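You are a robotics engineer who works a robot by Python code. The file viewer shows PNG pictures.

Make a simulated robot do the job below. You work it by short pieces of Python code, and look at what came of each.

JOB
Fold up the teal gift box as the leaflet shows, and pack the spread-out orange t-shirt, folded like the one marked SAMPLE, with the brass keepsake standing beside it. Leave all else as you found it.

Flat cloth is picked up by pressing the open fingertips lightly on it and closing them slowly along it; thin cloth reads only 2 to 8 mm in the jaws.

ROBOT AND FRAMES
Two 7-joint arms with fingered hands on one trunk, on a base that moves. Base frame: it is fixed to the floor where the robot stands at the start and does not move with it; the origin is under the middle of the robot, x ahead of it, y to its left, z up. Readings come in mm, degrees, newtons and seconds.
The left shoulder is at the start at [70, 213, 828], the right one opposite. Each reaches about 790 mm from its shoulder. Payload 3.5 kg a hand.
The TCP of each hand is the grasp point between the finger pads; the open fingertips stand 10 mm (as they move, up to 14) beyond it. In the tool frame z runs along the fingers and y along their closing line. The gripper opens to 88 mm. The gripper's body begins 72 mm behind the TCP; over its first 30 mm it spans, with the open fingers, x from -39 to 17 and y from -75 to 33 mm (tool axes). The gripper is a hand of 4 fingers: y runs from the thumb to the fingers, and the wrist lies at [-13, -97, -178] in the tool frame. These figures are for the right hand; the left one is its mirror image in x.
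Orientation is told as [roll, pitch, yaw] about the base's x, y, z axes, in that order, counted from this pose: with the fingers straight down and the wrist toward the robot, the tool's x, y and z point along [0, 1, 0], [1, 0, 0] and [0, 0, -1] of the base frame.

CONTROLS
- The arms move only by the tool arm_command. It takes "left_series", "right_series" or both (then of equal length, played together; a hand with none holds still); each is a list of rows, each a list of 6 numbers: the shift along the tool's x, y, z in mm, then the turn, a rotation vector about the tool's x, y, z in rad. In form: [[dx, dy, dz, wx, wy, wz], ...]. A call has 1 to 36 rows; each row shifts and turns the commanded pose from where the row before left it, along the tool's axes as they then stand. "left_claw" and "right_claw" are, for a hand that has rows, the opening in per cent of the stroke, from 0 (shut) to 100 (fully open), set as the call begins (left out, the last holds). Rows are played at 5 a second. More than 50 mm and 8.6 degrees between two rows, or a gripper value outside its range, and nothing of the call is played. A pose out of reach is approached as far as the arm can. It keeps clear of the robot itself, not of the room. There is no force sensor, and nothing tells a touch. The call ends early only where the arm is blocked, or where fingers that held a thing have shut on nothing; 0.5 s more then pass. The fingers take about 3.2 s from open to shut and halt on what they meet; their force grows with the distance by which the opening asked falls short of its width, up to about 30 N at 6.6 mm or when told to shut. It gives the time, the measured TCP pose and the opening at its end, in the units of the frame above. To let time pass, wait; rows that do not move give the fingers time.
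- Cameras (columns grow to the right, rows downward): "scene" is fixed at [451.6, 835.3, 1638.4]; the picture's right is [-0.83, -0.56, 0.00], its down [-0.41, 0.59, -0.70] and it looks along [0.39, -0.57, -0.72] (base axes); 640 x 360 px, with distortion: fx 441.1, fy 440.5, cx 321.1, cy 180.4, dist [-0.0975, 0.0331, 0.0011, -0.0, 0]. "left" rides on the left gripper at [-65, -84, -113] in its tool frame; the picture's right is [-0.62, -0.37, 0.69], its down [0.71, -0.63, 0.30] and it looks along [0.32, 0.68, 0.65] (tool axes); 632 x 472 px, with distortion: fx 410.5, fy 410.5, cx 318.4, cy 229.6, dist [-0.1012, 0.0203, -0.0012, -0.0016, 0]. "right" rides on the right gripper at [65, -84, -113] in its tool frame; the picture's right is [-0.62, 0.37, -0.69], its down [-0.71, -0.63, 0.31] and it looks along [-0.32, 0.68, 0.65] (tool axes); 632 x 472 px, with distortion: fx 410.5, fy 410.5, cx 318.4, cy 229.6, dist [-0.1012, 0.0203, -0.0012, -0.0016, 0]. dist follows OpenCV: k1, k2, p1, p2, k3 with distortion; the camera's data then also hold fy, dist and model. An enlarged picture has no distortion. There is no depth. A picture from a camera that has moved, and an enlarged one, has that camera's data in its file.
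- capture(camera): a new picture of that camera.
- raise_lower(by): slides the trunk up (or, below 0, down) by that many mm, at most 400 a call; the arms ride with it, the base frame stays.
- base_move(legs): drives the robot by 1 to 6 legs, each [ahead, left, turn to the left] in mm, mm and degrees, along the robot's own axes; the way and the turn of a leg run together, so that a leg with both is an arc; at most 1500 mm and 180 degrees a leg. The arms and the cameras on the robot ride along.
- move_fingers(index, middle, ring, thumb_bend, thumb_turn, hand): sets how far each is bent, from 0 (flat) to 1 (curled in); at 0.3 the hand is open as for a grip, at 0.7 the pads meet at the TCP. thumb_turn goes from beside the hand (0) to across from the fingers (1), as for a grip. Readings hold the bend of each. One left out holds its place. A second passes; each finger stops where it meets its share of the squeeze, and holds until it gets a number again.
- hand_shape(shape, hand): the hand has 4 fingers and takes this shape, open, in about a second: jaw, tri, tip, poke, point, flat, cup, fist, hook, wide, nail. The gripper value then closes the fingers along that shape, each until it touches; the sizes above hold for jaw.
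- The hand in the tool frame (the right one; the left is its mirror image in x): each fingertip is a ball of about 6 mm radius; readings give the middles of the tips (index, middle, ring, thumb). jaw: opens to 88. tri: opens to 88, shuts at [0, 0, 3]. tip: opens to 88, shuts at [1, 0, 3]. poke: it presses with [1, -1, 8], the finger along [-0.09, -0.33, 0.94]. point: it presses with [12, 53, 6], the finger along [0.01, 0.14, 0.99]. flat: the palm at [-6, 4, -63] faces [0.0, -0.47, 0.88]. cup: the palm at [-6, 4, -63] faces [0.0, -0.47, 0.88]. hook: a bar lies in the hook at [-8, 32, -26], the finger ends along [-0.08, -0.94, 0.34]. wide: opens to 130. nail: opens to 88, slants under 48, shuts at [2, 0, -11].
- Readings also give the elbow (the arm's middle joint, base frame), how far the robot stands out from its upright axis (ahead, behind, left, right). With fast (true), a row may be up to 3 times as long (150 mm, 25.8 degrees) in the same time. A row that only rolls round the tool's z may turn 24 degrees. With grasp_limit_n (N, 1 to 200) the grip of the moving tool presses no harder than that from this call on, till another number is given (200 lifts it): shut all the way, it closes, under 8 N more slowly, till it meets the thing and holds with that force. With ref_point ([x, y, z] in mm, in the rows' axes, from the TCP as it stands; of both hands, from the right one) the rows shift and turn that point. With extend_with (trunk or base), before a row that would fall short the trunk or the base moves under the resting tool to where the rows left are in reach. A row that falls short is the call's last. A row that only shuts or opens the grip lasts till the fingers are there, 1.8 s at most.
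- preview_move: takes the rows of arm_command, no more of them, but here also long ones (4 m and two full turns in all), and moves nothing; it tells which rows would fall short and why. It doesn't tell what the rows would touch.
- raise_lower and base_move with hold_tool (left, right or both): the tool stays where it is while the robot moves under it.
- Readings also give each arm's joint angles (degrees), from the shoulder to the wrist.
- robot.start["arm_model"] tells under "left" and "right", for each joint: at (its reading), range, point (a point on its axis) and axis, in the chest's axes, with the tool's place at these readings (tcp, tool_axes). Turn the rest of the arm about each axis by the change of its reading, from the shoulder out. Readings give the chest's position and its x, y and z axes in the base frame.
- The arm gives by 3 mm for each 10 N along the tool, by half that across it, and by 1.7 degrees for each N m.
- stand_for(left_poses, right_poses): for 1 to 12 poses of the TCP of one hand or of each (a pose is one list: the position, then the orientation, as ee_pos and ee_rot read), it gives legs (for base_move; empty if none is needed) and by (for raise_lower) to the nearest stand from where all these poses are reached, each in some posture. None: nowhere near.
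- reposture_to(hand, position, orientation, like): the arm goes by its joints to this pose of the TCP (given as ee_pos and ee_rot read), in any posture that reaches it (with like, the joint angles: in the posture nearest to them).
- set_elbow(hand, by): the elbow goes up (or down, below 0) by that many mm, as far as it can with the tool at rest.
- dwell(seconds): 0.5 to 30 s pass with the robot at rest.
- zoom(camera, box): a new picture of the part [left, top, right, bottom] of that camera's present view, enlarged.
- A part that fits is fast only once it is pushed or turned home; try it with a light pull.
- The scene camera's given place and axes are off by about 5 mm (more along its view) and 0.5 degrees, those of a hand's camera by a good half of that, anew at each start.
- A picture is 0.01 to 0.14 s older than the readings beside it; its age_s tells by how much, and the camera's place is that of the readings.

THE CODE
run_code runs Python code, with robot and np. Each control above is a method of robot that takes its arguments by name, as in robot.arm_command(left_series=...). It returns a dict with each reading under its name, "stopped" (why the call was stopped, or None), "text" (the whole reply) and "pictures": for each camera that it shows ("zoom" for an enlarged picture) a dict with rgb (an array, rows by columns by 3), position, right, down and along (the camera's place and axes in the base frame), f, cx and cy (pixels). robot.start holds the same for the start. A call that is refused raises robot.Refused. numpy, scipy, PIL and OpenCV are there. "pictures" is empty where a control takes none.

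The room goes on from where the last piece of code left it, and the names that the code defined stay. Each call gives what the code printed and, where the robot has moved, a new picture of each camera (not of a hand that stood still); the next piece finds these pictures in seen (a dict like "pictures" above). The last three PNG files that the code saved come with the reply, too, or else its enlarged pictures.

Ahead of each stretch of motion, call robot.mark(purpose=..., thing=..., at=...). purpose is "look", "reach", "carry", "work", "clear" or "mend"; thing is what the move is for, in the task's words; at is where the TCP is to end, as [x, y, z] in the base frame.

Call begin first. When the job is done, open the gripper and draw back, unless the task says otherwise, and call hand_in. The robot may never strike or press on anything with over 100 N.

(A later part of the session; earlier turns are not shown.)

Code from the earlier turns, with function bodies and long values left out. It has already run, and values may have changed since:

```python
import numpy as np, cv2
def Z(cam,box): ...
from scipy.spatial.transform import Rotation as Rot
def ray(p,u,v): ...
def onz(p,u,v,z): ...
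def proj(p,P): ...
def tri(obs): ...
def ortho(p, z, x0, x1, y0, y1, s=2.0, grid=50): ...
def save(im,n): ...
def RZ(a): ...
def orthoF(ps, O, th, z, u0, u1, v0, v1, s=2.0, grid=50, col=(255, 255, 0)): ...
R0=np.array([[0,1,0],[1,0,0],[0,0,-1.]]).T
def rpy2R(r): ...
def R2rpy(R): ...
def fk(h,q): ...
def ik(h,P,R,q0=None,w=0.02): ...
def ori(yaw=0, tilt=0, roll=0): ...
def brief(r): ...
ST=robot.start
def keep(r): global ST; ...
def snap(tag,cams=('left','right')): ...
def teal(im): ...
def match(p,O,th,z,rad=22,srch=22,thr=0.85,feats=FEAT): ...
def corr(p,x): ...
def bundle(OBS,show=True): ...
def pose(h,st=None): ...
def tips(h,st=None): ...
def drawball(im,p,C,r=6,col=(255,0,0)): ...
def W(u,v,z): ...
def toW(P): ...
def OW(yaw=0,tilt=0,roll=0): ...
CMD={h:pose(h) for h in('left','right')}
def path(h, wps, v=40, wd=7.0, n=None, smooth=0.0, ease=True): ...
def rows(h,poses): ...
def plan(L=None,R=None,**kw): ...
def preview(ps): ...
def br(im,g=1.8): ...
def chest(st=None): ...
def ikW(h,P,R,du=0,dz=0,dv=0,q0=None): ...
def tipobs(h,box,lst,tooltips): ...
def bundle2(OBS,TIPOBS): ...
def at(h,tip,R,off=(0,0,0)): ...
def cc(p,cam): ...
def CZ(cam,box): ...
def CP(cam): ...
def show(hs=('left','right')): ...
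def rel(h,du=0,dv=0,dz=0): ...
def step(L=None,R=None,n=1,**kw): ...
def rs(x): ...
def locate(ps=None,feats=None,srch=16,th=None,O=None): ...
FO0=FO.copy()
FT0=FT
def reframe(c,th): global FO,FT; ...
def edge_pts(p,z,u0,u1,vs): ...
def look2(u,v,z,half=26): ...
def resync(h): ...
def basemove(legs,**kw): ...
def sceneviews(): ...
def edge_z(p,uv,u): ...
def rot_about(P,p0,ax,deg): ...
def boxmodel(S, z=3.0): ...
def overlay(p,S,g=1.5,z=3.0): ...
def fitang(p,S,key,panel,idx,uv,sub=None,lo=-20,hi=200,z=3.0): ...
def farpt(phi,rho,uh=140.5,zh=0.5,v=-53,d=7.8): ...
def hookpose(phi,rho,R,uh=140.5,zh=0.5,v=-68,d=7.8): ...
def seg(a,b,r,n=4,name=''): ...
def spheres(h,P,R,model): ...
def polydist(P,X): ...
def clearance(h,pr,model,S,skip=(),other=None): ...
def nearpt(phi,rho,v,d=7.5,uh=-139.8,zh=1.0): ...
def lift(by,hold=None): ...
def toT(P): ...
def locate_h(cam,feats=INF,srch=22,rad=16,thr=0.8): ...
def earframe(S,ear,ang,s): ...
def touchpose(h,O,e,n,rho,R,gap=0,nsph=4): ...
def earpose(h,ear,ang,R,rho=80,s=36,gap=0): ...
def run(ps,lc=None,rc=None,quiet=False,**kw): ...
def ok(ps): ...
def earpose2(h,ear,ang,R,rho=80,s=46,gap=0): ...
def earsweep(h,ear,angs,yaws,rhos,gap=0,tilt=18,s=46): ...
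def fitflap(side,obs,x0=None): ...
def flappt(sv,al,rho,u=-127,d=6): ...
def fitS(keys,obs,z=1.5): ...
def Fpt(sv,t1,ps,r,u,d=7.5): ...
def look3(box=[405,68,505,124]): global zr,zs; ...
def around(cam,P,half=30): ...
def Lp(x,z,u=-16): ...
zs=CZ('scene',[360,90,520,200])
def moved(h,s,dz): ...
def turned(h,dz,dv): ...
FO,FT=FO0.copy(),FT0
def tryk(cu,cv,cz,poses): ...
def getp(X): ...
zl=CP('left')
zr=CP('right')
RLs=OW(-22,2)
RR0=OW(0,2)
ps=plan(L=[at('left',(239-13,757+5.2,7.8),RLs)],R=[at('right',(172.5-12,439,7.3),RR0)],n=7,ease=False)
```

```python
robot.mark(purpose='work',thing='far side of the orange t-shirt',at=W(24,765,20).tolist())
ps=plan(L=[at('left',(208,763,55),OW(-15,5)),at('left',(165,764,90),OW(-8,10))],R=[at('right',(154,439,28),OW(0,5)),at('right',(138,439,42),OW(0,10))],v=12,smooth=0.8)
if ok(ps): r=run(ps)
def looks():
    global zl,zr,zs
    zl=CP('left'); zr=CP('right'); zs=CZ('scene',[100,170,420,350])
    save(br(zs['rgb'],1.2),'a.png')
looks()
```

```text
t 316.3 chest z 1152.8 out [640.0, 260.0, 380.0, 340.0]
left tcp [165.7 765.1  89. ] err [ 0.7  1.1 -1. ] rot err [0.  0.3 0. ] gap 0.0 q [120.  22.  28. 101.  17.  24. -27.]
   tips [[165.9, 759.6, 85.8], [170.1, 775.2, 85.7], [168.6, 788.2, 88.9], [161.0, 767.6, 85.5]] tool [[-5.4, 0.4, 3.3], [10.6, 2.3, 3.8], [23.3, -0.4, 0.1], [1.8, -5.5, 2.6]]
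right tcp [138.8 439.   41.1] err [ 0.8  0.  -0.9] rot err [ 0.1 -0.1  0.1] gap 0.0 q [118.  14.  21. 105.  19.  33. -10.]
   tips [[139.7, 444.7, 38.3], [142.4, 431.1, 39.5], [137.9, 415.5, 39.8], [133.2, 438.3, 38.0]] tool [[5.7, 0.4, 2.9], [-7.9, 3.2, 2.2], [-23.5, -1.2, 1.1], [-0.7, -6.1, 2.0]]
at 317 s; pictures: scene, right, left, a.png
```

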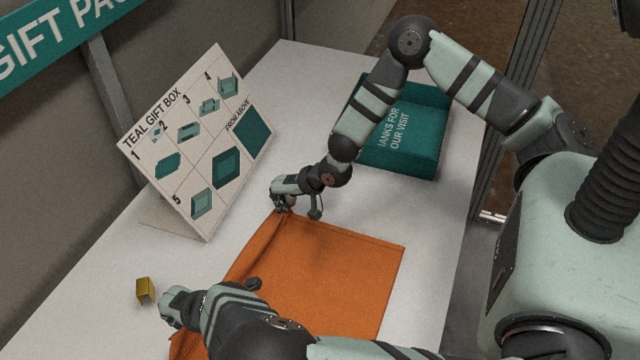

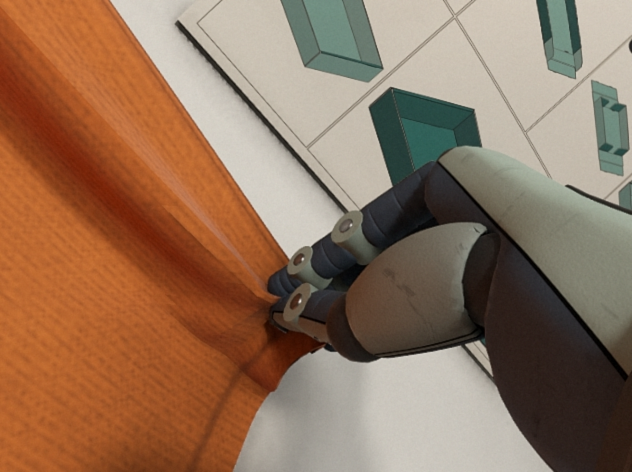

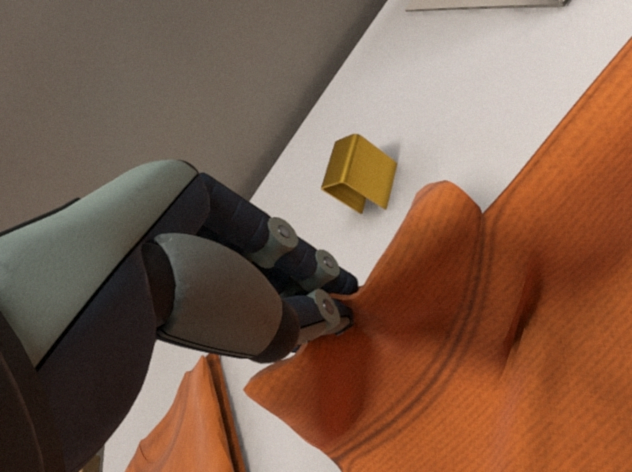

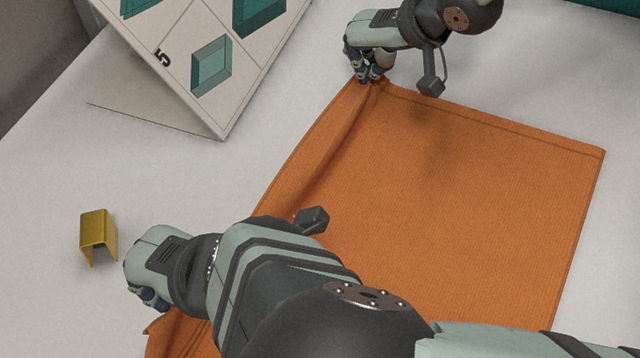

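```python
ps=plan(L=[at('left',(120,766,104),OW(0,16)),at('left',(72,767,84),OW(8,22)),at('left',(38,767,50),OW(12,27)),at('left',(24,767,26),OW(14,30))],
        R=[at('right',(122,438,46),OW(0,16)),at('right',(106,437,42),OW(0,22)),at('right',(94,437,33),OW(0,27)),at('right',(88,437,24),OW(0,30))],v=12,smooth=0.8)
if ok(ps): r=run(ps)
looks()
```

```text
t 325.7 chest z 1153.5 out [540.0, 260.0, 440.0, 310.0]
left tcp [ 24.8 768.8  25.7] err [ 0.8  1.8 -0.3] rot err [0.1 0.1 0.1] gap 0.0 q [ 54.  41.  93. 123.  66. 102. -19.]
   tips [[27.3, 763.4, 22.7], [27.5, 779.7, 24.6], [18.8, 791.3, 25.5], [20.0, 771.6, 20.4]] tool [[-5.8, -0.5, 3.2], [9.9, 4.0, 3.6], [23.3, -0.4, 0.1], [3.9, -6.1, 2.6]]
right tcp [ 88.9 437.1  23.2] err [ 0.9  0.1 -0.8] rot err [-0.   0.1  0. ] gap 0.0 q [109.  10.  14. 117.   8.  75.  -9.]
   tips [[90.7, 442.8, 20.9], [92.8, 429.2, 22.9], [88.4, 413.6, 21.6], [84.6, 436.4, 18.4]] tool [[5.7, 0.4, 2.9], [-7.9, 3.2, 2.2], [-23.5, -1.2, 1.1], [-0.7, -6.1, 2.0]]
at 326 s; pictures: scene, right, left, a.png
```

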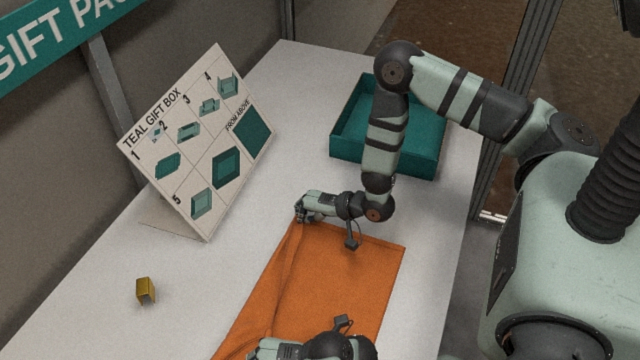

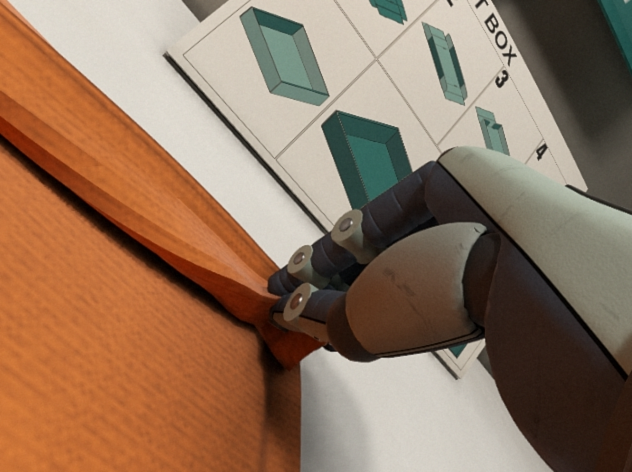

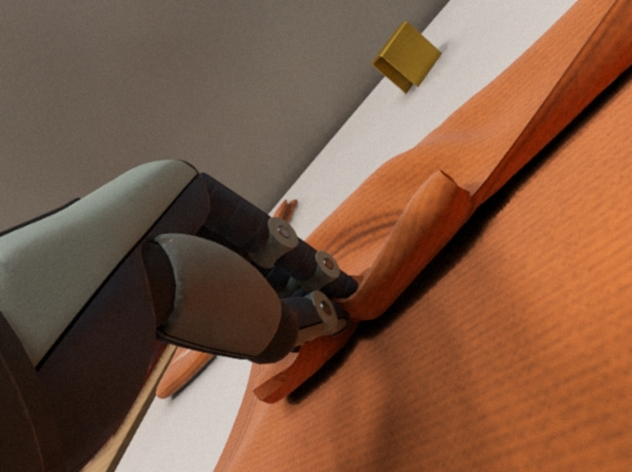

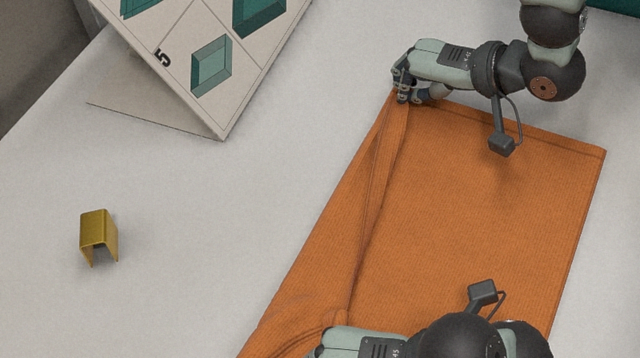

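```python
def top(z=6,name='b.png',u0=-300,u1=340,v0=360,v1=960,extra=[]):
    sc=[CP('scene')]+[CZ('scene',[x,y,x+160,y+90]) for x in (130,270) for y in (190,270)]
    im=orthoF(sc+extra,FO0[:2],FT0,FO0[2]+z,u0,u1,v0,v1,1.6,grid=25 if False else 50); save(im,name)
top(u0=-180,u1=240,v1=860)
save(br(CZ('scene',[260,195,340,240])['rgb'],1.3),'a.png')
save(orthoF([zl],FO0[:2],FT0,FO0[2]+6,-60,240,600,960,2.0,grid=20),'c.png')
```

```text
at 326 s; pictures: b.png, a.png, c.png
```

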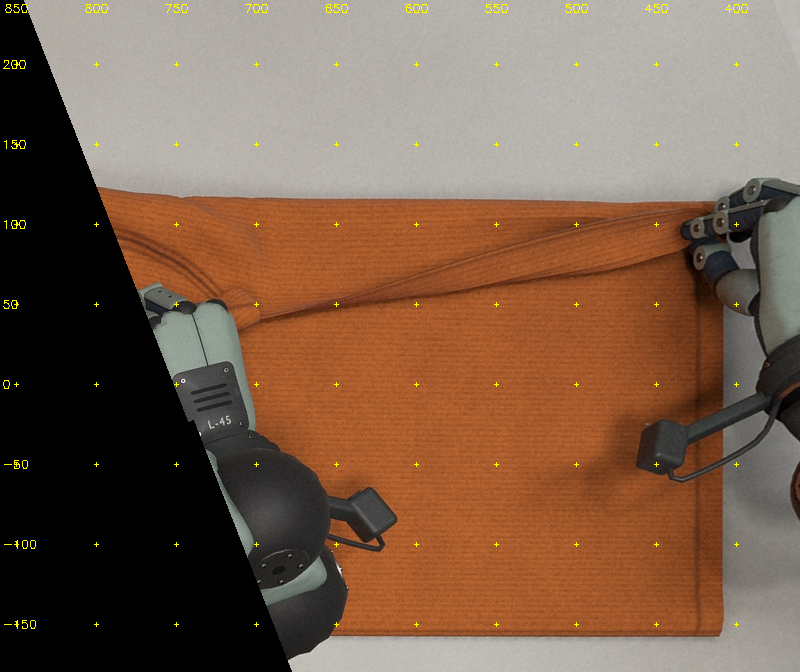

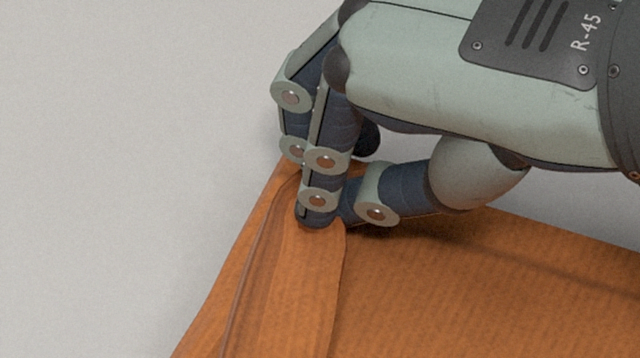

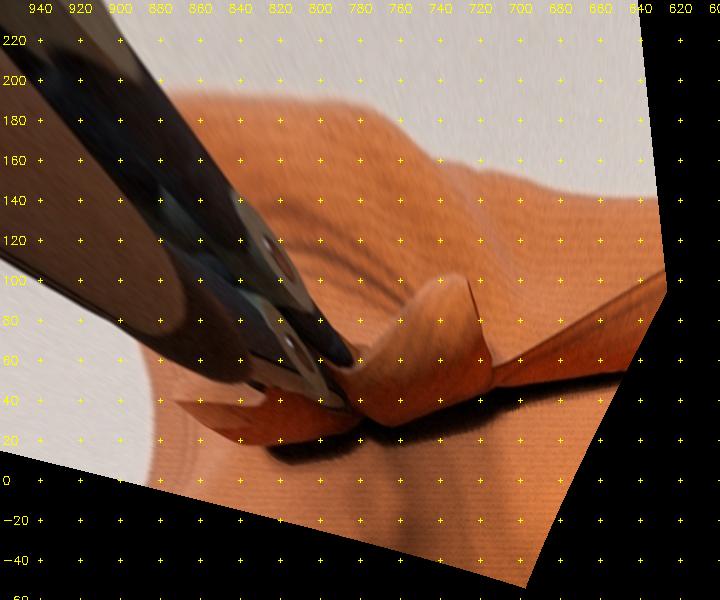

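```python
ps=plan(L=[at('left',(41,767,21),OW(14,30))],R=[at('right',(102,437,21),OW(0,30))],v=6)
if ok(ps):
    r=run(ps)
    top(u0=-180,u1=240,v1=860,name='c.png')
    ps={h:[CMD[h]]*5 for h in CMD}; r=run(ps,lc=26,rc=26)
top(u0=-180,u1=240,v1=860)
save(br(CZ('scene',[260,195,340,240])['rgb'],1.3),'a.png')
```

```text
t 327.3 chest z 1153.5 out [560.0, 260.0, 440.0, 310.0]
left tcp [ 41.  768.8  20.8] err [ 0.   1.8 -0.2] rot err [0.1 0.1 0.1] gap 0.0 q [ 58.  39.  89. 119.  68.  99. -14.]
   tips [[43.5, 763.5, 17.8], [43.7, 779.7, 19.7], [35.0, 791.3, 20.6], [36.2, 771.6, 15.5]] tool [[-5.8, -0.5, 3.2], [9.9, 4.0, 3.6], [23.3, -0.4, 0.1], [3.9, -6.1, 2.6]]
right tcp [101.5 437.1  20.2] err [-0.5  0.1 -0.8] rot err [-0.   0.1  0.1] gap 0.0 q [108.   9.  13. 114.   7.  72.  -9.]
   tips [[103.3, 442.8, 17.9], [105.4, 429.2, 19.9], [101.1, 413.6, 18.6], [97.2, 436.4, 15.4]] tool [[5.7, 0.4, 2.9], [-7.9, 3.2, 2.2], [-23.5, -1.2, 1.1], [-0.7, -6.1, 2.0]]
t 329.9 chest z 1153.5 out [570.0, 260.0, 440.0, 310.0]
left tcp [ 41.6 768.7  21.4] err [0.6 1.7 0.4] rot err [0.1 0.1 0.2] gap 24.6 q [ 58.  39.  89. 119.  68.  99. -14.]
   tips [[58.8, 768.1, 27.7], [55.5, 781.7, 26.5], [50.6, 796.0, 30.4], [27.0, 764.7, 10.6]] tool [[-4.8, 17.5, 2.8], [9.2, 17.0, 3.9], [24.3, 17.8, 0.0], [-0.3, -18.5, 1.9]]
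right tcp [102.6 437.2  20.4] err [ 0.6  0.2 -0.6] rot err [-0.   0.1  0. ] gap 24.6 q [108.   9.  13. 114.   7.  72.  -9.]
   tips [[118.8, 442.5, 25.7], [119.6, 427.7, 27.3], [117.4, 414.4, 29.9], [87.3, 437.3, 9.6]] tool [[5.3, 16.7, 3.5], [-9.5, 18.2, 2.5], [-22.8, 17.6, -0.8], [0.1, -18.6, 1.7]]
at 330 s; pictures: scene, right, left, c.png, b.png, a.png
```

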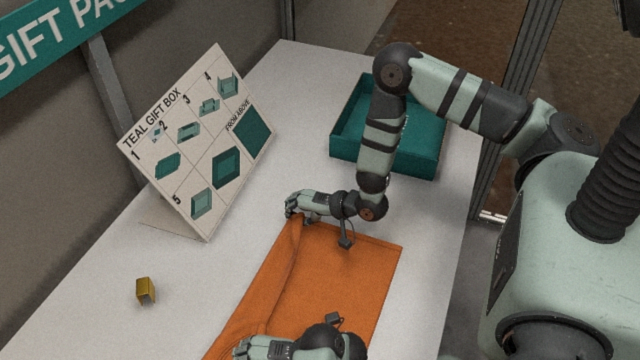

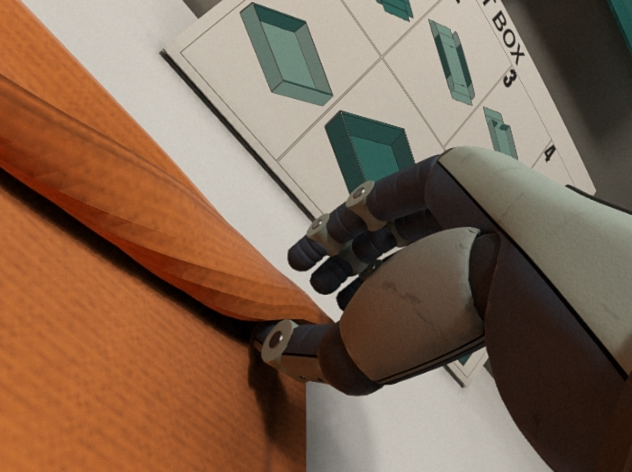

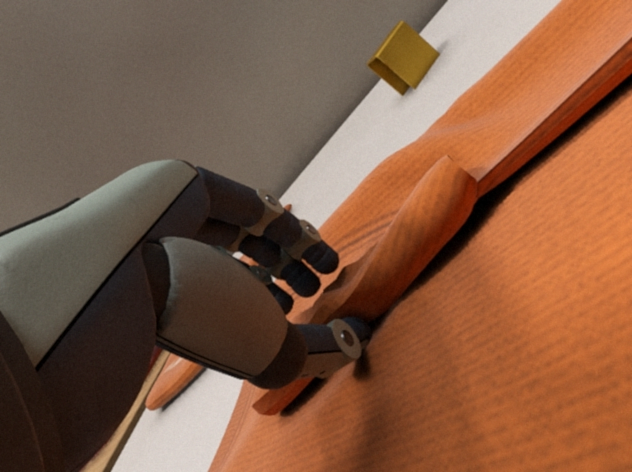

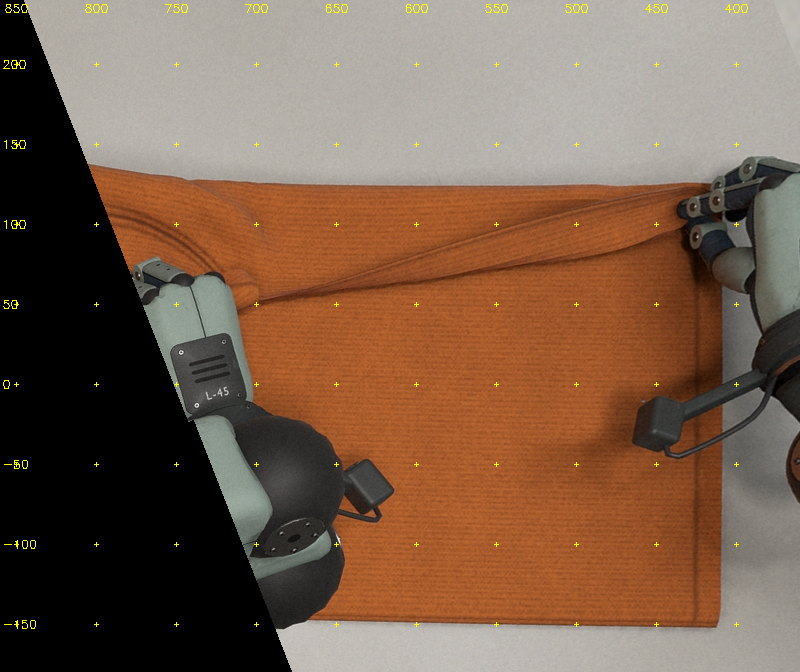

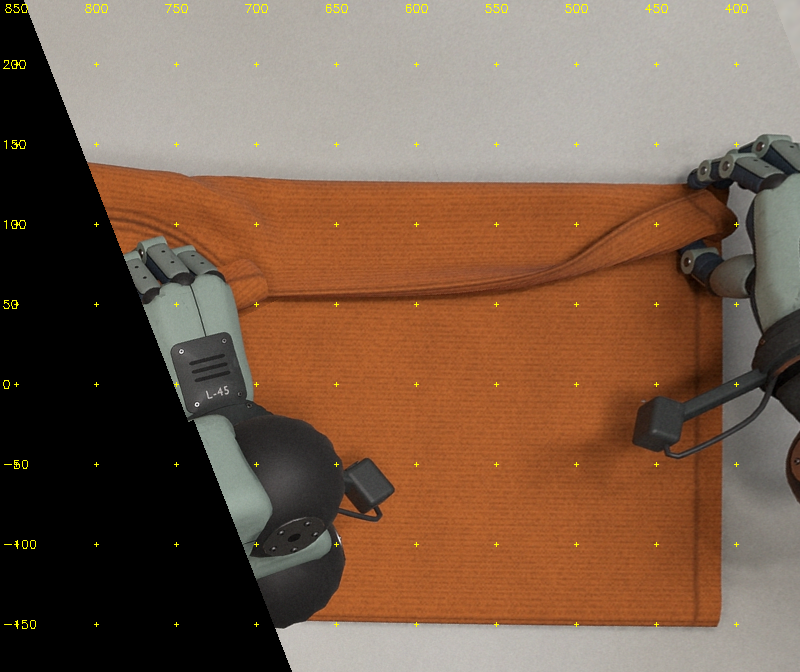

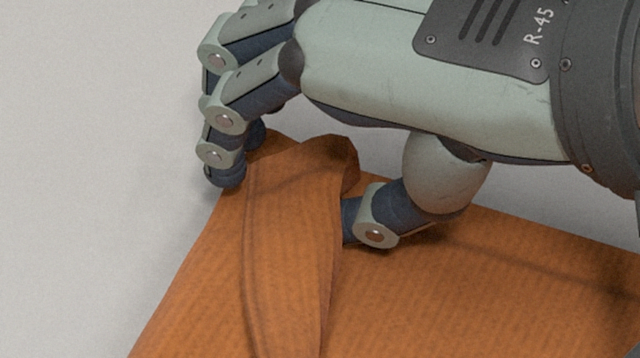

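```python
robot.mark(purpose='work',thing='far side of the orange t-shirt',at=W(-30,765,70).tolist())
FTr=np.array([-2,17.5,3.2]); FTl=np.array([2,17.5,3.2])
ps=plan(L=[at('left',(45,772,23),OW(14,18),FTl),at('left',(10,765,20),OW(12,5),FTl),at('left',(-25,758,22),OW(8,0),FTl),at('left',(-35,758,70),OW(5,0),FTl)],
        R=[at('right',(112,436,21),OW(0,18),FTr),at('right',(85,436,19),OW(0,5),FTr),at('right',(50,436,20),OW(0,0),FTr),at('right',(35,436,70),OW(0,0),FTr)],v=10,wd=5,smooth=0.7)
if ok(ps): r=run(ps)
zl=CP('left'); zr=CP('right')
top(u0=-180,u1=240,v1=860)
save(br(zl['rgb'],1.3),'a.png')
```

```text
t 333.5 chest z 1153.5 out [500.0, 260.0, 430.0, 360.0]
left tcp [-52.2 755.6  73.4] err [0.1 1.1 0.2] rot err [-0.   0.1  0.1] gap 24.3 q [   8.   33.  143.  142.  -17.  103. -145.]
   tips [[-34.4, 751.3, 70.5], [-35.4, 765.7, 70.4], [-37.5, 780.3, 73.5], [-70.6, 753.6, 71.6]] tool [[-5.9, 17.3, 2.9], [8.6, 17.6, 3.0], [23.3, 16.8, -0.1], [-0.3, -18.5, 1.9]]
right tcp [ 18.3 438.2  72.6] err [ 0.8  0.2 -0.6] rot err [ 0.  -0.1  0.1] gap 24.6 q [130.  18.  24. 130.  30.  32.   1.]
   tips [[35.0, 443.5, 69.1], [36.6, 428.7, 70.1], [36.0, 415.4, 73.4], [-0.3, 438.2, 70.9]] tool [[5.3, 16.7, 3.5], [-9.5, 18.2, 2.5], [-22.8, 17.6, -0.8], [0.1, -18.6, 1.7]]
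at 334 s; pictures: scene, right, left, b.png, a.png
```

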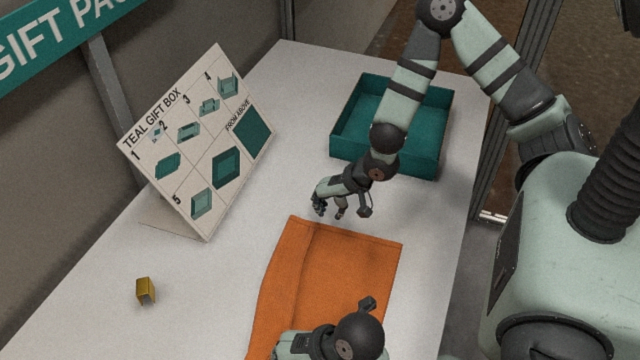

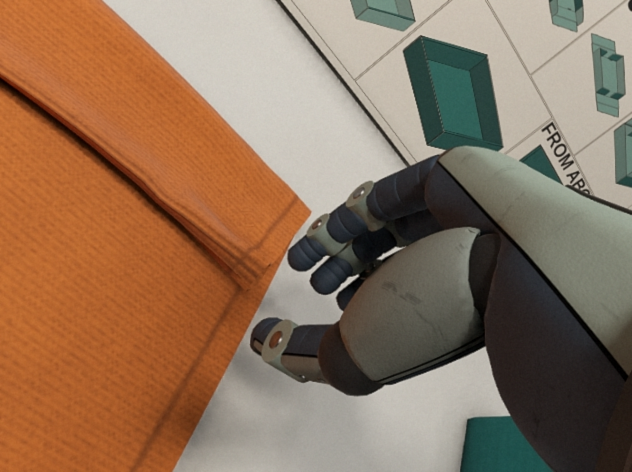

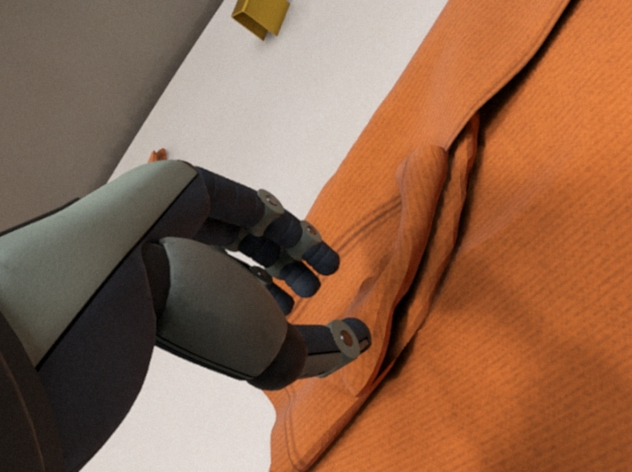

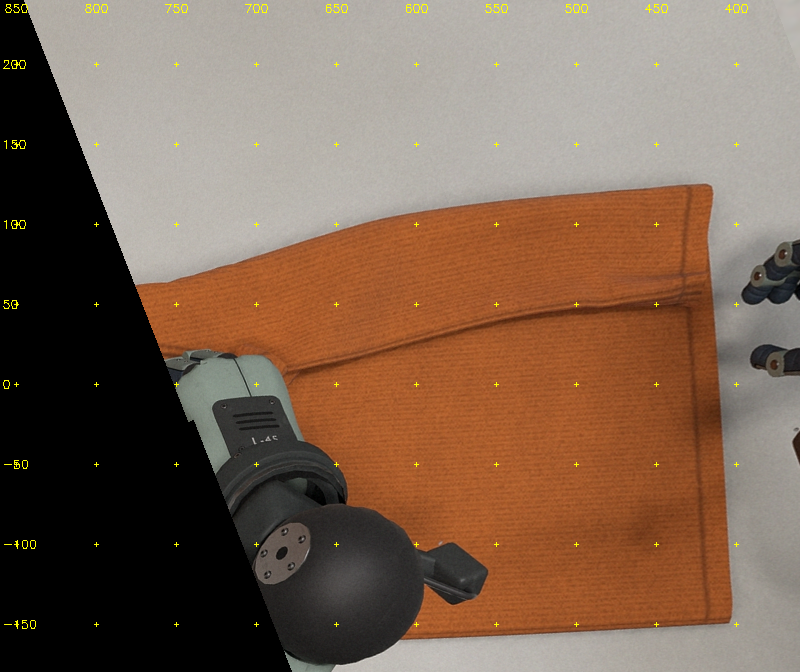

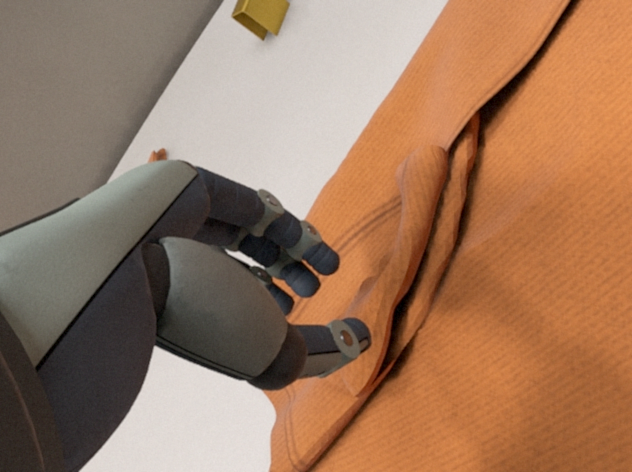

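```python
robot.mark(purpose='mend',thing='shoulder part of the orange t-shirt',at=W(-40,790,230).tolist())
lift(60)
r=basemove([[-125,0,0]])
def R2rpy(R): return Rot.from_matrix(R@R0.T).as_euler('xyz',degrees=True).tolist()
print(R2rpy(pose('left')[1]),ST['left_ee_rot'])
P,R=at('left',(-60,800,230),OW(35,0))
q=ikW('left',P,R,q0=[125,5,25,100,30,10,20]); print(q)
r=keep(robot.reposture_to(hand='left',position=P.tolist(),orientation=R2rpy(R),like=q[0].tolist())); print(r['stopped'],r['t'])
resync('left'); show()
zl=CP('left'); LV=[zl]+[CZ('left',[x,y,x+210,y+157]) for x in (210,420) for y in (0,157,314)]
save(br(zl['rgb'],1.2),'a.png')
top(u0=-300,u1=240,v1=960,extra=LV)
```

```text
stopped None [314.9, 373.2, 1213.2]
stopped None chest in table frame [-557.4  603.1  411.2] 0.11
[-1.5902773407317584e-15, 0.1000000000000065, 17.8] [0.0, 0.1, 17.8]
(array([143.,   4.,  25., 117.,  45.,   1.,  37.]), np.float64(0.0), array([-291.,  826.,  631.]), array([-146.,  756.,  403.]))
None 341.9
left tcp [-59.7 800.2 230.2] err [0.  0.  0.4] rot err [0. 0. 0.] gap 24.6 q [144.   4.  25. 118.  44.   1.  37.]
   tips [[-42.1, 805.2, 227.3], [-50.1, 817.3, 227.2], [-59.1, 829.0, 230.3], [-74.7, 789.4, 228.4]] tool [[-5.9, 17.3, 2.9], [8.6, 17.6, 3.0], [23.3, 16.8, -0.1], [-0.3, -18.5, 1.9]]
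right tcp [-107.4  437.4  132.4] err [-0.2  0.2  0.6] rot err [0. 0. 0.] gap 24.6 q [130.  18.  24. 130.  30.  32.   1.]
   tips [[-90.7, 442.7, 128.9], [-89.2, 428.0, 129.9], [-89.7, 414.7, 133.2], [-126.0, 437.5, 130.7]] tool [[5.3, 16.7, 3.5], [-9.5, 18.2, 2.5], [-22.8, 17.6, -0.8], [0.1, -18.6, 1.7]]
at 342 s; pictures: scene, right, left, a.png, b.png
```

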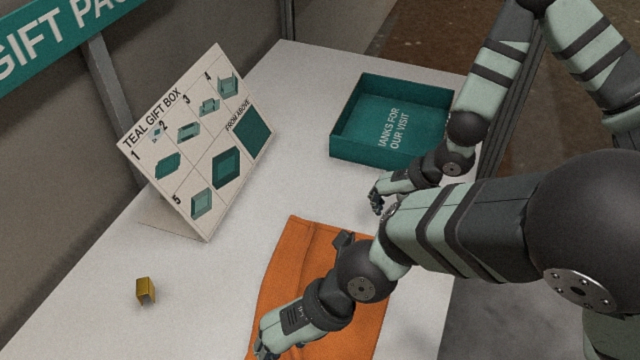

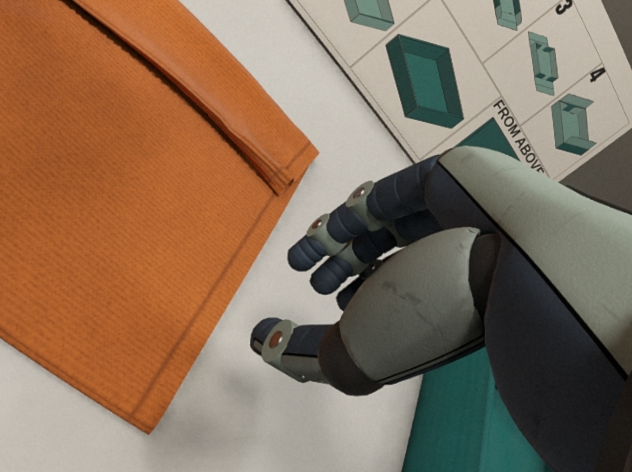

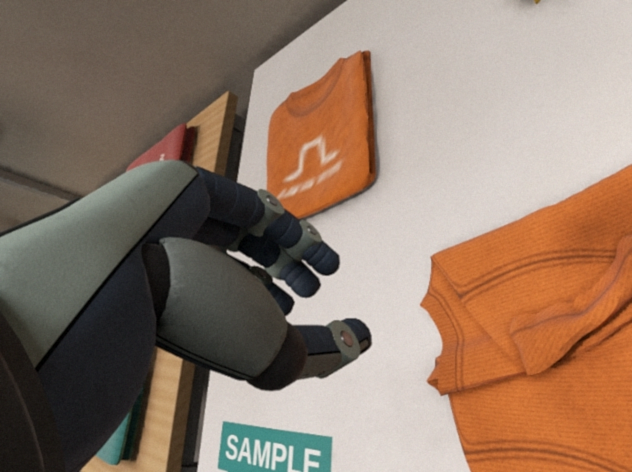

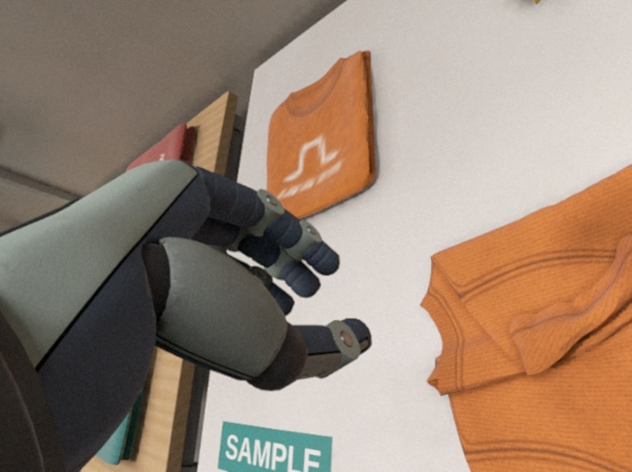

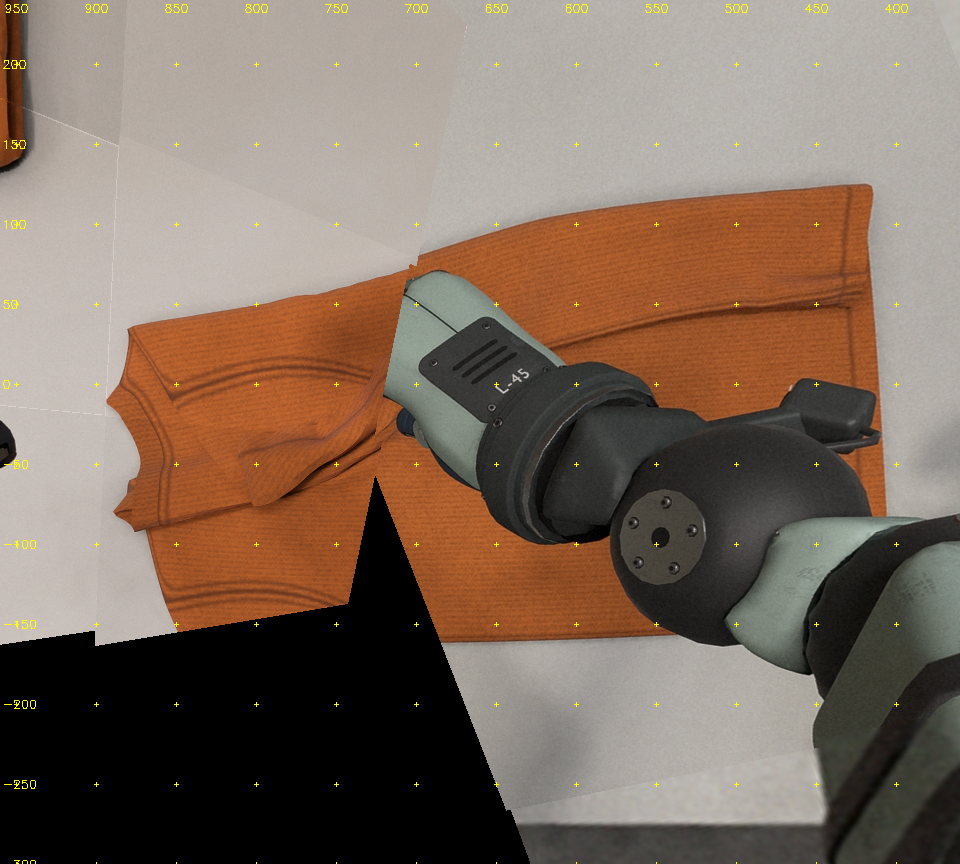

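```python
za=CZ('left',[412,215,632,420]); zb=CZ('left',[500,225,632,380])
save(br(za['rgb'],1.1),'a.png'); save(br(zb['rgb'],1.1),'b.png')
save(orthoF(LV,FO0[:2],FT0,FO0[2]+8,-170,90,680,920,3.2,grid=20),'c.png')
```

```text
at 342 s; pictures: a.png, b.png, c.png
```

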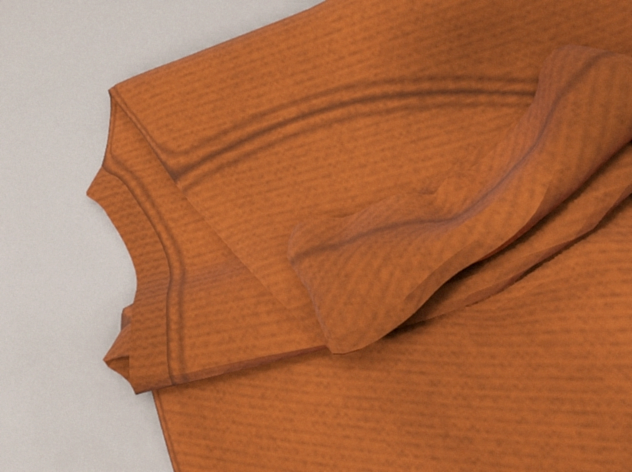

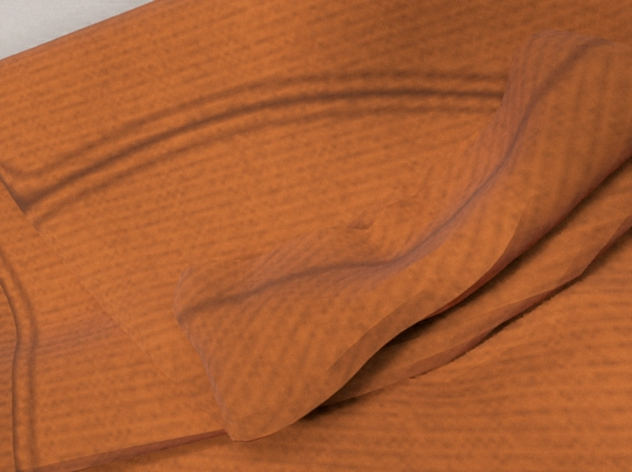

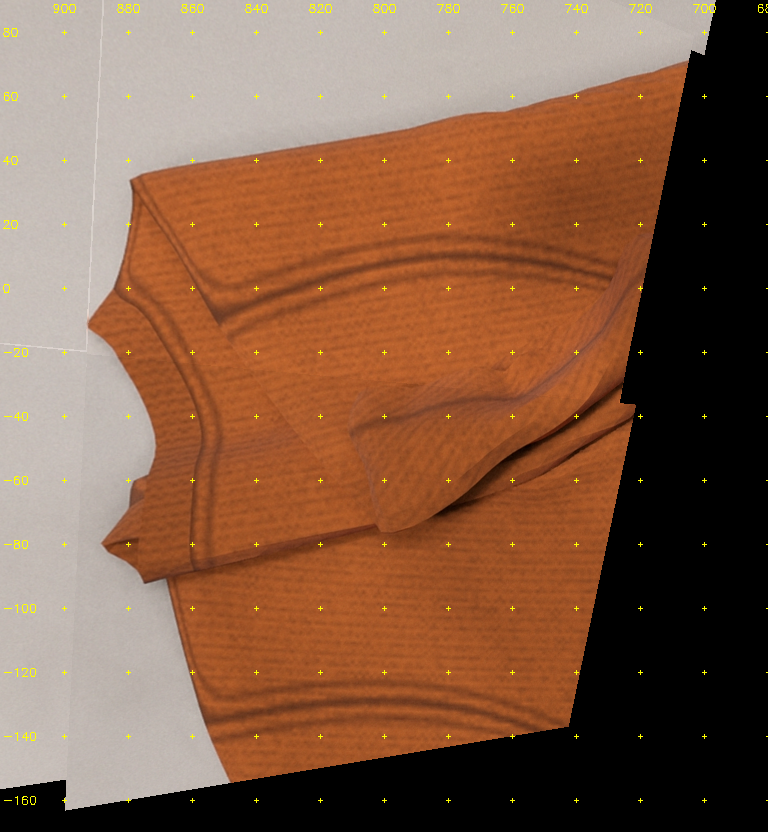

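```python
robot.mark(purpose='mend',thing='shoulder part of the orange t-shirt',at=W(96,838,11).tolist())
Rd_=OW(10,2)
ps=plan(L=[at('left',(12,822,40),Rd_),at('left',(12,822,9.5),Rd_)],v=[24,6],smooth=0.5)
if ok(ps): r=run(ps)
e=((pose('left')[0]-CMD['left'][0])@RZ(FT))[2]; zc=9.5+np.clip(e-1.3,-2.5,2.5); print(e,zc)
ps=plan(L=[at('left',(14,822,zc),Rd_),at('left',(97,838,zc),OW(2,2))],v=[2,8])
if ok(ps): r=run(ps)
zl=CP('left'); save(br(zl['rgb'],1.2),'a.png'); top(u0=-300,u1=240,v1=960)
```

```text
t 345.6 chest z 1213.4 out [630.0, 260.0, 300.0, 360.0]
left tcp [ 11.9 821.8  12.2] err [-0.1 -0.2  2.7] rot err [ 0.  -0.2  0.1] gap 23.4 q [104.   7.  10.  90.  14.  25.   3.]
   tips [[30.1, 819.0, 10.0], [27.8, 833.4, 9.9], [24.3, 847.7, 13.0], [-6.2, 818.2, 9.6]] tool [[-5.9, 17.3, 2.9], [8.6, 17.6, 3.0], [23.3, 16.8, -0.1], [-0.3, -18.5, 1.9]]
2.7277112109903783 10.927711210990378
t 348.7 chest z 1213.3 out [710.0, 260.0, 300.0, 360.0]
left tcp [ 96.2 838.5  12.1] err [-0.8  0.5  1.2] rot err [-0.1  0.1  0.3] gap 23.0 q [96.  7.  6. 63.  2.  6. -8.]
   tips [[113.8, 833.3, 9.8], [113.5, 847.8, 9.7], [112.0, 862.5, 12.7], [78.1, 838.3, 8.4]] tool [[-5.9, 17.3, 2.9], [8.6, 17.6, 3.0], [23.3, 16.8, -0.1], [0.5, -18.2, 3.1]]
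at 349 s; pictures: scene, left, a.png, b.png
```

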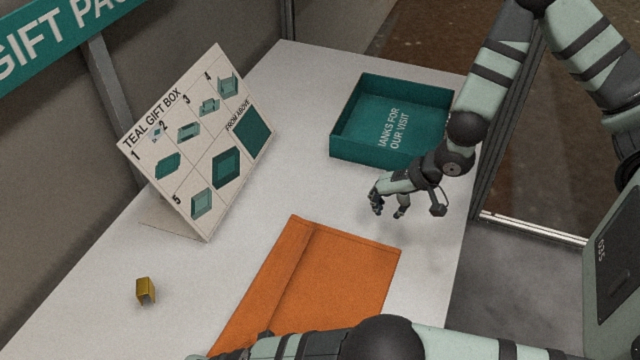

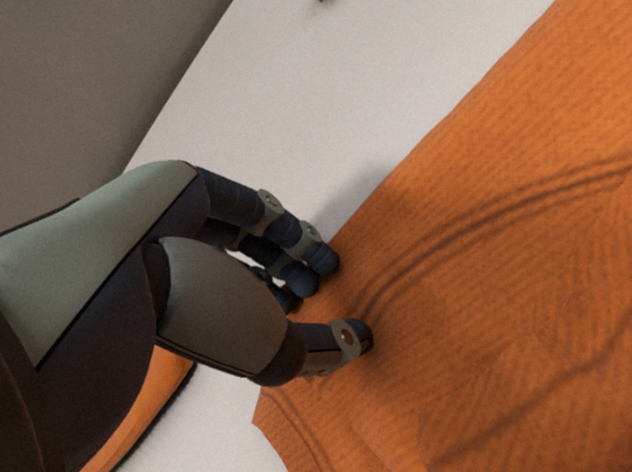

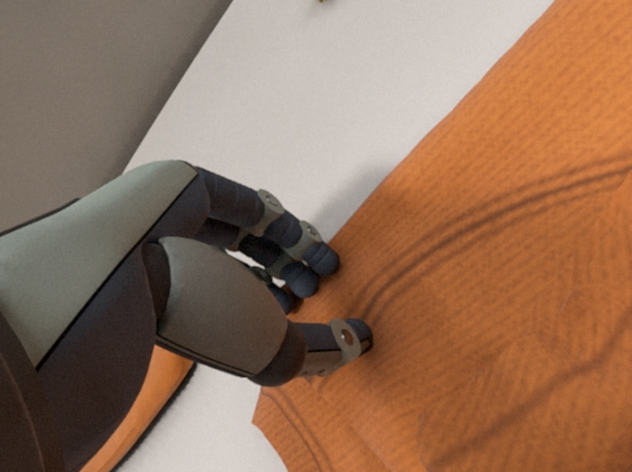

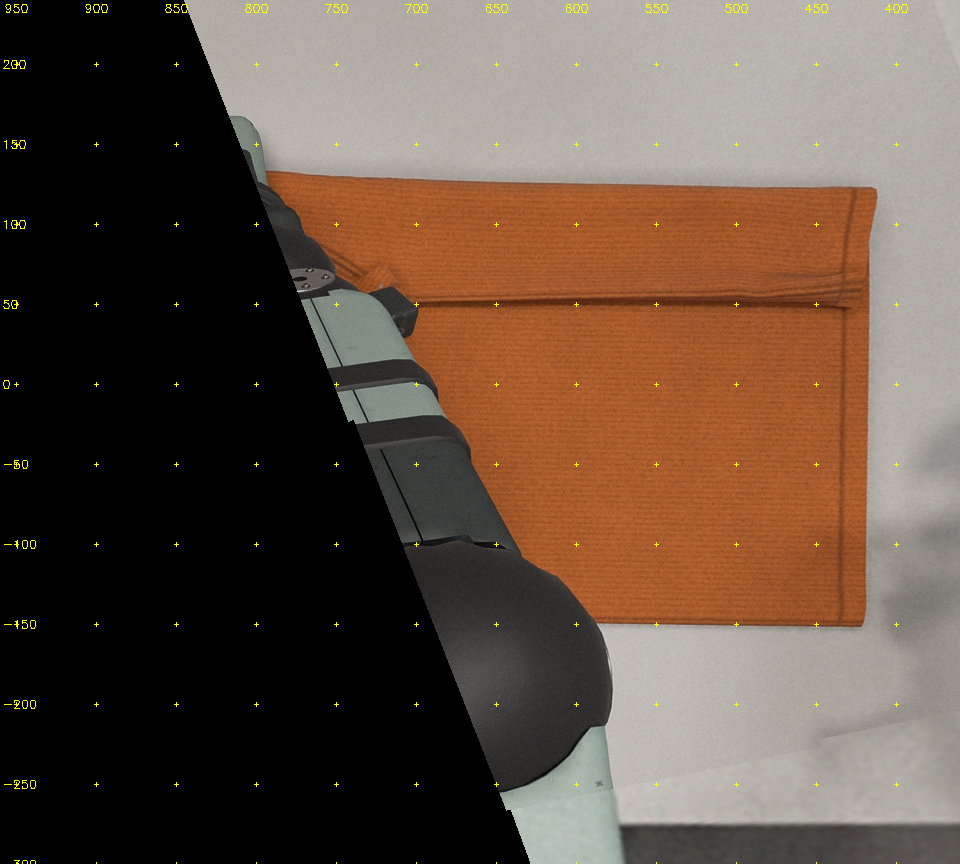

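```python
c,A=chest(); cT=toW(c); print(cT,c[2])
near=[('right',(-126,445,9),OW(0,2)),('left',(-212,775,9),OW(20,2)),('left',(-212,775,9),OW(5,2)),('left',(-75,775,130),OW(0,-15)),('right',(-52,445,22),OW(0,-32)),('left',(55,775,22),OW(-10,-32))]
for cu,cz in[(-557,1213),(-590,1213),(-580,1180),(-620,1200)]:
    print(cu,cz); tryk(cu,603,cz,near)
```

```text
[-556.27001799  602.947993    411.2       ] 1213.3
-557 1213
   right (-126, 445, 9) [107.   5.  16. 119.  20.  50.   4.] 0.0 elbow [-199.  370.  471.]
   left (-212, 775, 9) [ 98. -21.  16. 129.  62.  48.  81.] 0.0 elbow [-215.  703.  420.]
   left (-212, 775, 9) [ 96.   0.  23. 131.  60.  65.  48.] 0.1 elbow [-193.  807.  414.]
   left (-75, 775, 130) [131.   7.  14. 111.  15.   2.  -2.] 0.0 elbow [-248.  846.  581.]
   right (-52, 445, 22) [107.   2.  12.  80.  13. -22.  -4.] 0.0 elbow [-198.  388.  471.]
   left (55, 775, 22) [ 80.  -3.   0.  17.   0. -58.  -8.] 0.2 elbow [-205.  801.  329.]
-590 1213
   right (-126, 445, 9) [108.   5.  15. 113.  16.  44.   1.] 0.0 elbow [-232.  370.  474.]
   left (-212, 775, 9) [101. -13.  18. 124.  55.  46.  65.] 0.0 elbow [-236.  743.  439.]
   left (-212, 775, 9) [101.   6.  21. 126.  40.  60.  24.] 0.0 elbow [-228.  837.  441.]
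   left (-75, 775, 130) [128.   6.  13. 103.  15.  -3.  -3.] 0.0 elbow [-273.  842.  569.]
   right (-52, 445, 22) [103.   0.  11.  69.  12. -29.  -4.] 0.0 elbow [-228.  396.  451.]
   left (55, 775, 22) [ 78.  -3.  -0.  11.  -0. -59.  -7.] 25.7 elbow [-241.  802.  319.]
-580 1180
   right (-126, 445, 9) [114.   5.  15. 120.  19.  43.   4.] 0.0 elbow [-231.  372.  473.]
   left (-212, 775, 9) [109. -19.  17. 132.  52.  44.  72.] 0.0 elbow [-242.  711.  440.]
   left (-212, 775, 9) [108.  -3.  18. 134.  42.  58.  38.] 0.0 elbow [-224.  791.  444.]
   left (-75, 775, 130) [134.   7.  14. 107.  15.  -5.  -3.] 0.0 elbow [-282.  845.  562.]
   right (-52, 445, 22) [110.   1.  12.  76.  13. -28.  -4.] 0.0 elbow [-224.  391.  452.]
   left (55, 775, 22) [ 80.  -3.   0.  11.  -0. -63.  -7.] 9.8 elbow [-227.  802.  300.]
-620 1200
   right (-126, 445, 9) [110.   5.  14. 109.  15.  37.  -0.] 0.0 elbow [-265.  370.  472.]
   left (-212, 775, 9) [106.  -8.  19. 122.  48.  43.  53.] 0.0 elbow [-265.  767.  450.]
   left (-212, 775, 9) [107.   5.  18. 124.  30.  54.  18.] 0.0 elbow [-262.  833.  456.]
   left (-75, 775, 130) [127.   6.  13.  96.  14.  -9.  -4.] 0.0 elbow [-299.  838.  551.]
   right (-52, 445, 22) [101.  -1.   9.  58.  11. -37.  -4.] 0.0 elbow [-256.  402.  424.]
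   left (55, 775, 22) [ 79.  -3.   0.  11.  -0. -58.  -7.] 46.5 elbow [-268.  803.  314.]
at 349 s; pictures: none, as the robot has not moved
```

```python
robot.mark(purpose='reach',thing='near side of the orange t-shirt',at=W(-205,775,45).tolist())
ps=plan(L=[at('left',(90,840,50),OW(2,2)),at('left',(-20,850,130),OW(8,2)),at('left',(-175,850,150),OW(10,2))],R=[at('right',(-124,447,50),OW(0,2))],v=22,smooth=0.8)
if ok(ps): r=run(ps,lc=28,rc=28)
zl=CP('left'); zr=CP('right'); LV=[zl]+[CZ('left',[x,y,x+210,y+157]) for x in (210,420) for y in (0,157,314)]
save(orthoF(LV,FO0[:2],FT0,FO0[2]+2,-290,170,620,940,2.2,grid=20),'a.png'); save(orthoF([zr],FO0[:2],FT0,FO0[2]+1,-200,140,380,620,2.2,grid=20),'b.png')
```

```text
left hand would fall short: row 17 (row 17: joint 4 at its end (1 is at the shoulder); short by 7.0 mm and 0.0 degrees; the last pose is in reach with the trunk moved by 50.0 mm; with extend_with the robot looks for a place from which the rows are in reach)
left fingertips at the last pose, as now bent (base frame): [[528.0, 673.0, 945.0], [523.0, 686.0, 945.0], [517.0, 699.0, 948.0], [494.0, 664.0, 943.0]]
right fingertips at the last pose, as now bent (base frame): [[666.0, 294.0, 852.0], [671.0, 279.0, 853.0], [673.0, 267.0, 856.0], [632.0, 281.0, 853.0]]
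at 349 s; pictures: scene, a.png, b.png
```

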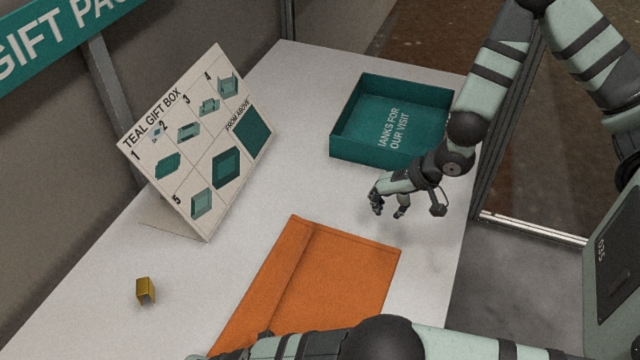

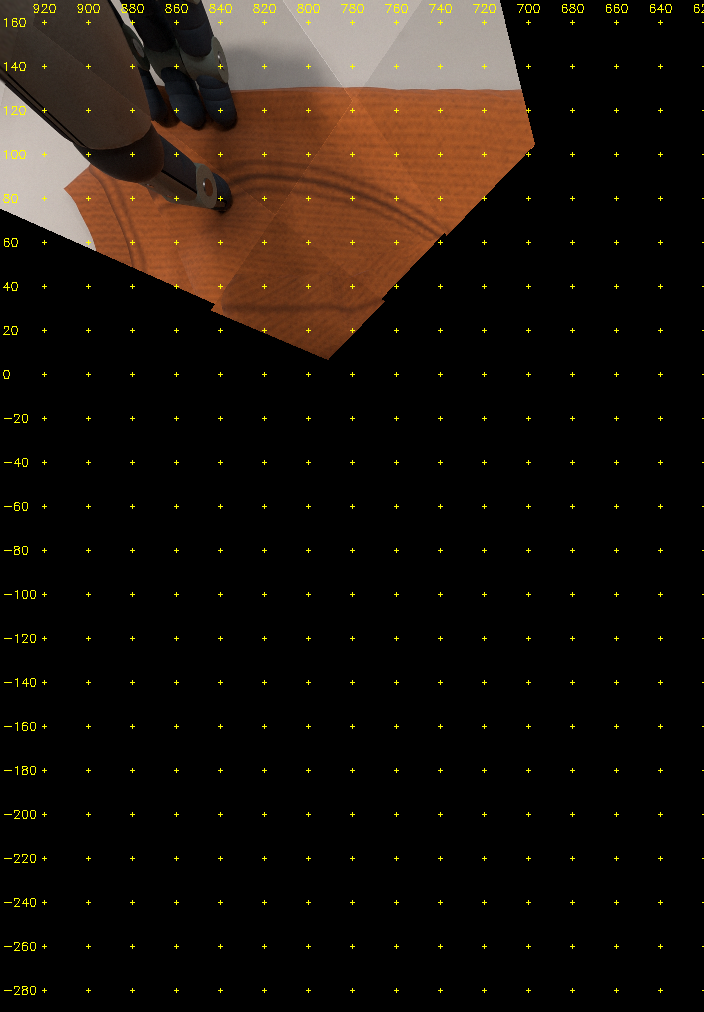

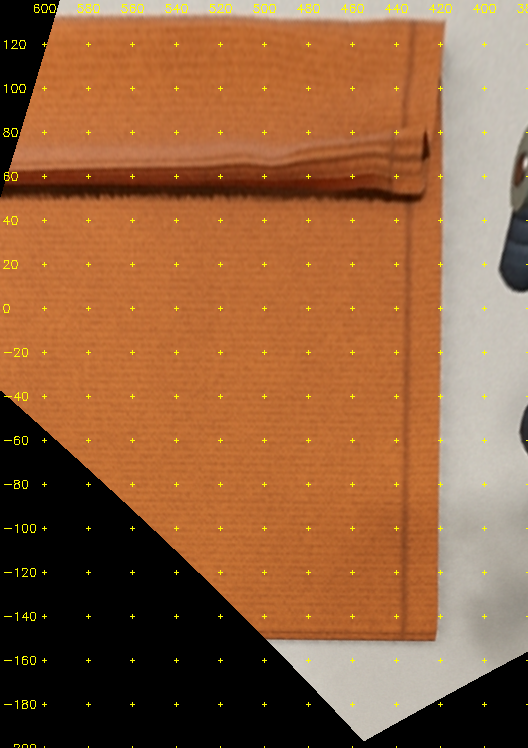

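```python
ps=plan(L=[at('left',(90,840,50),OW(2,2)),at('left',(-20,840,120),OW(8,2)),at('left',(-140,835,120),OW(8,0))],R=[at('right',(-124,449,50),OW(0,2))],v=22,smooth=0.8)
if ok(ps): r=run(ps,lc=28,rc=28)
zl=CP('left'); zr=CP('right'); LV=[zl]+[CZ('left',[x,y,x+210,y+157]) for x in (210,420) for y in (0,157,314)]
save(orthoF(LV,FO0[:2],FT0,FO0[2]+2,-290,170,620,940,2.2,grid=20),'a.png')
```

```text
t 352.2 chest z 1213.0 out [480.0, 260.0, 330.0, 330.0]
left tcp [-141.   834.6  120.4] err [-1.  -0.4  0.4] rot err [-0.2 -0.2  0.4] gap 24.3 q [132.  12.   5. 136.  14.  41.   5.]
   tips [[-122.9, 832.0, 117.5], [-124.0, 846.0, 118.2], [-126.8, 859.9, 120.8], [-160.0, 831.8, 117.9]] tool [[-5.2, 17.5, 3.0], [8.8, 18.5, 2.3], [22.9, 17.8, -0.4], [0.0, -19.2, 2.5]]
right tcp [-124.2  449.9   51. ] err [-0.2  0.9  1. ] rot err [0.1 0.2 0. ] gap 25.6 q [114.  12.  23. 125.  29.  47.   4.]
   tips [[-106.8, 454.9, 47.9], [-105.9, 440.4, 49.0], [-104.9, 427.6, 51.7], [-142.7, 450.0, 48.7]] tool [[5.0, 17.3, 3.6], [-9.5, 18.2, 2.5], [-22.3, 19.3, -0.1], [0.1, -18.6, 1.7]]
at 352 s; pictures: scene, right, left, a.png
```

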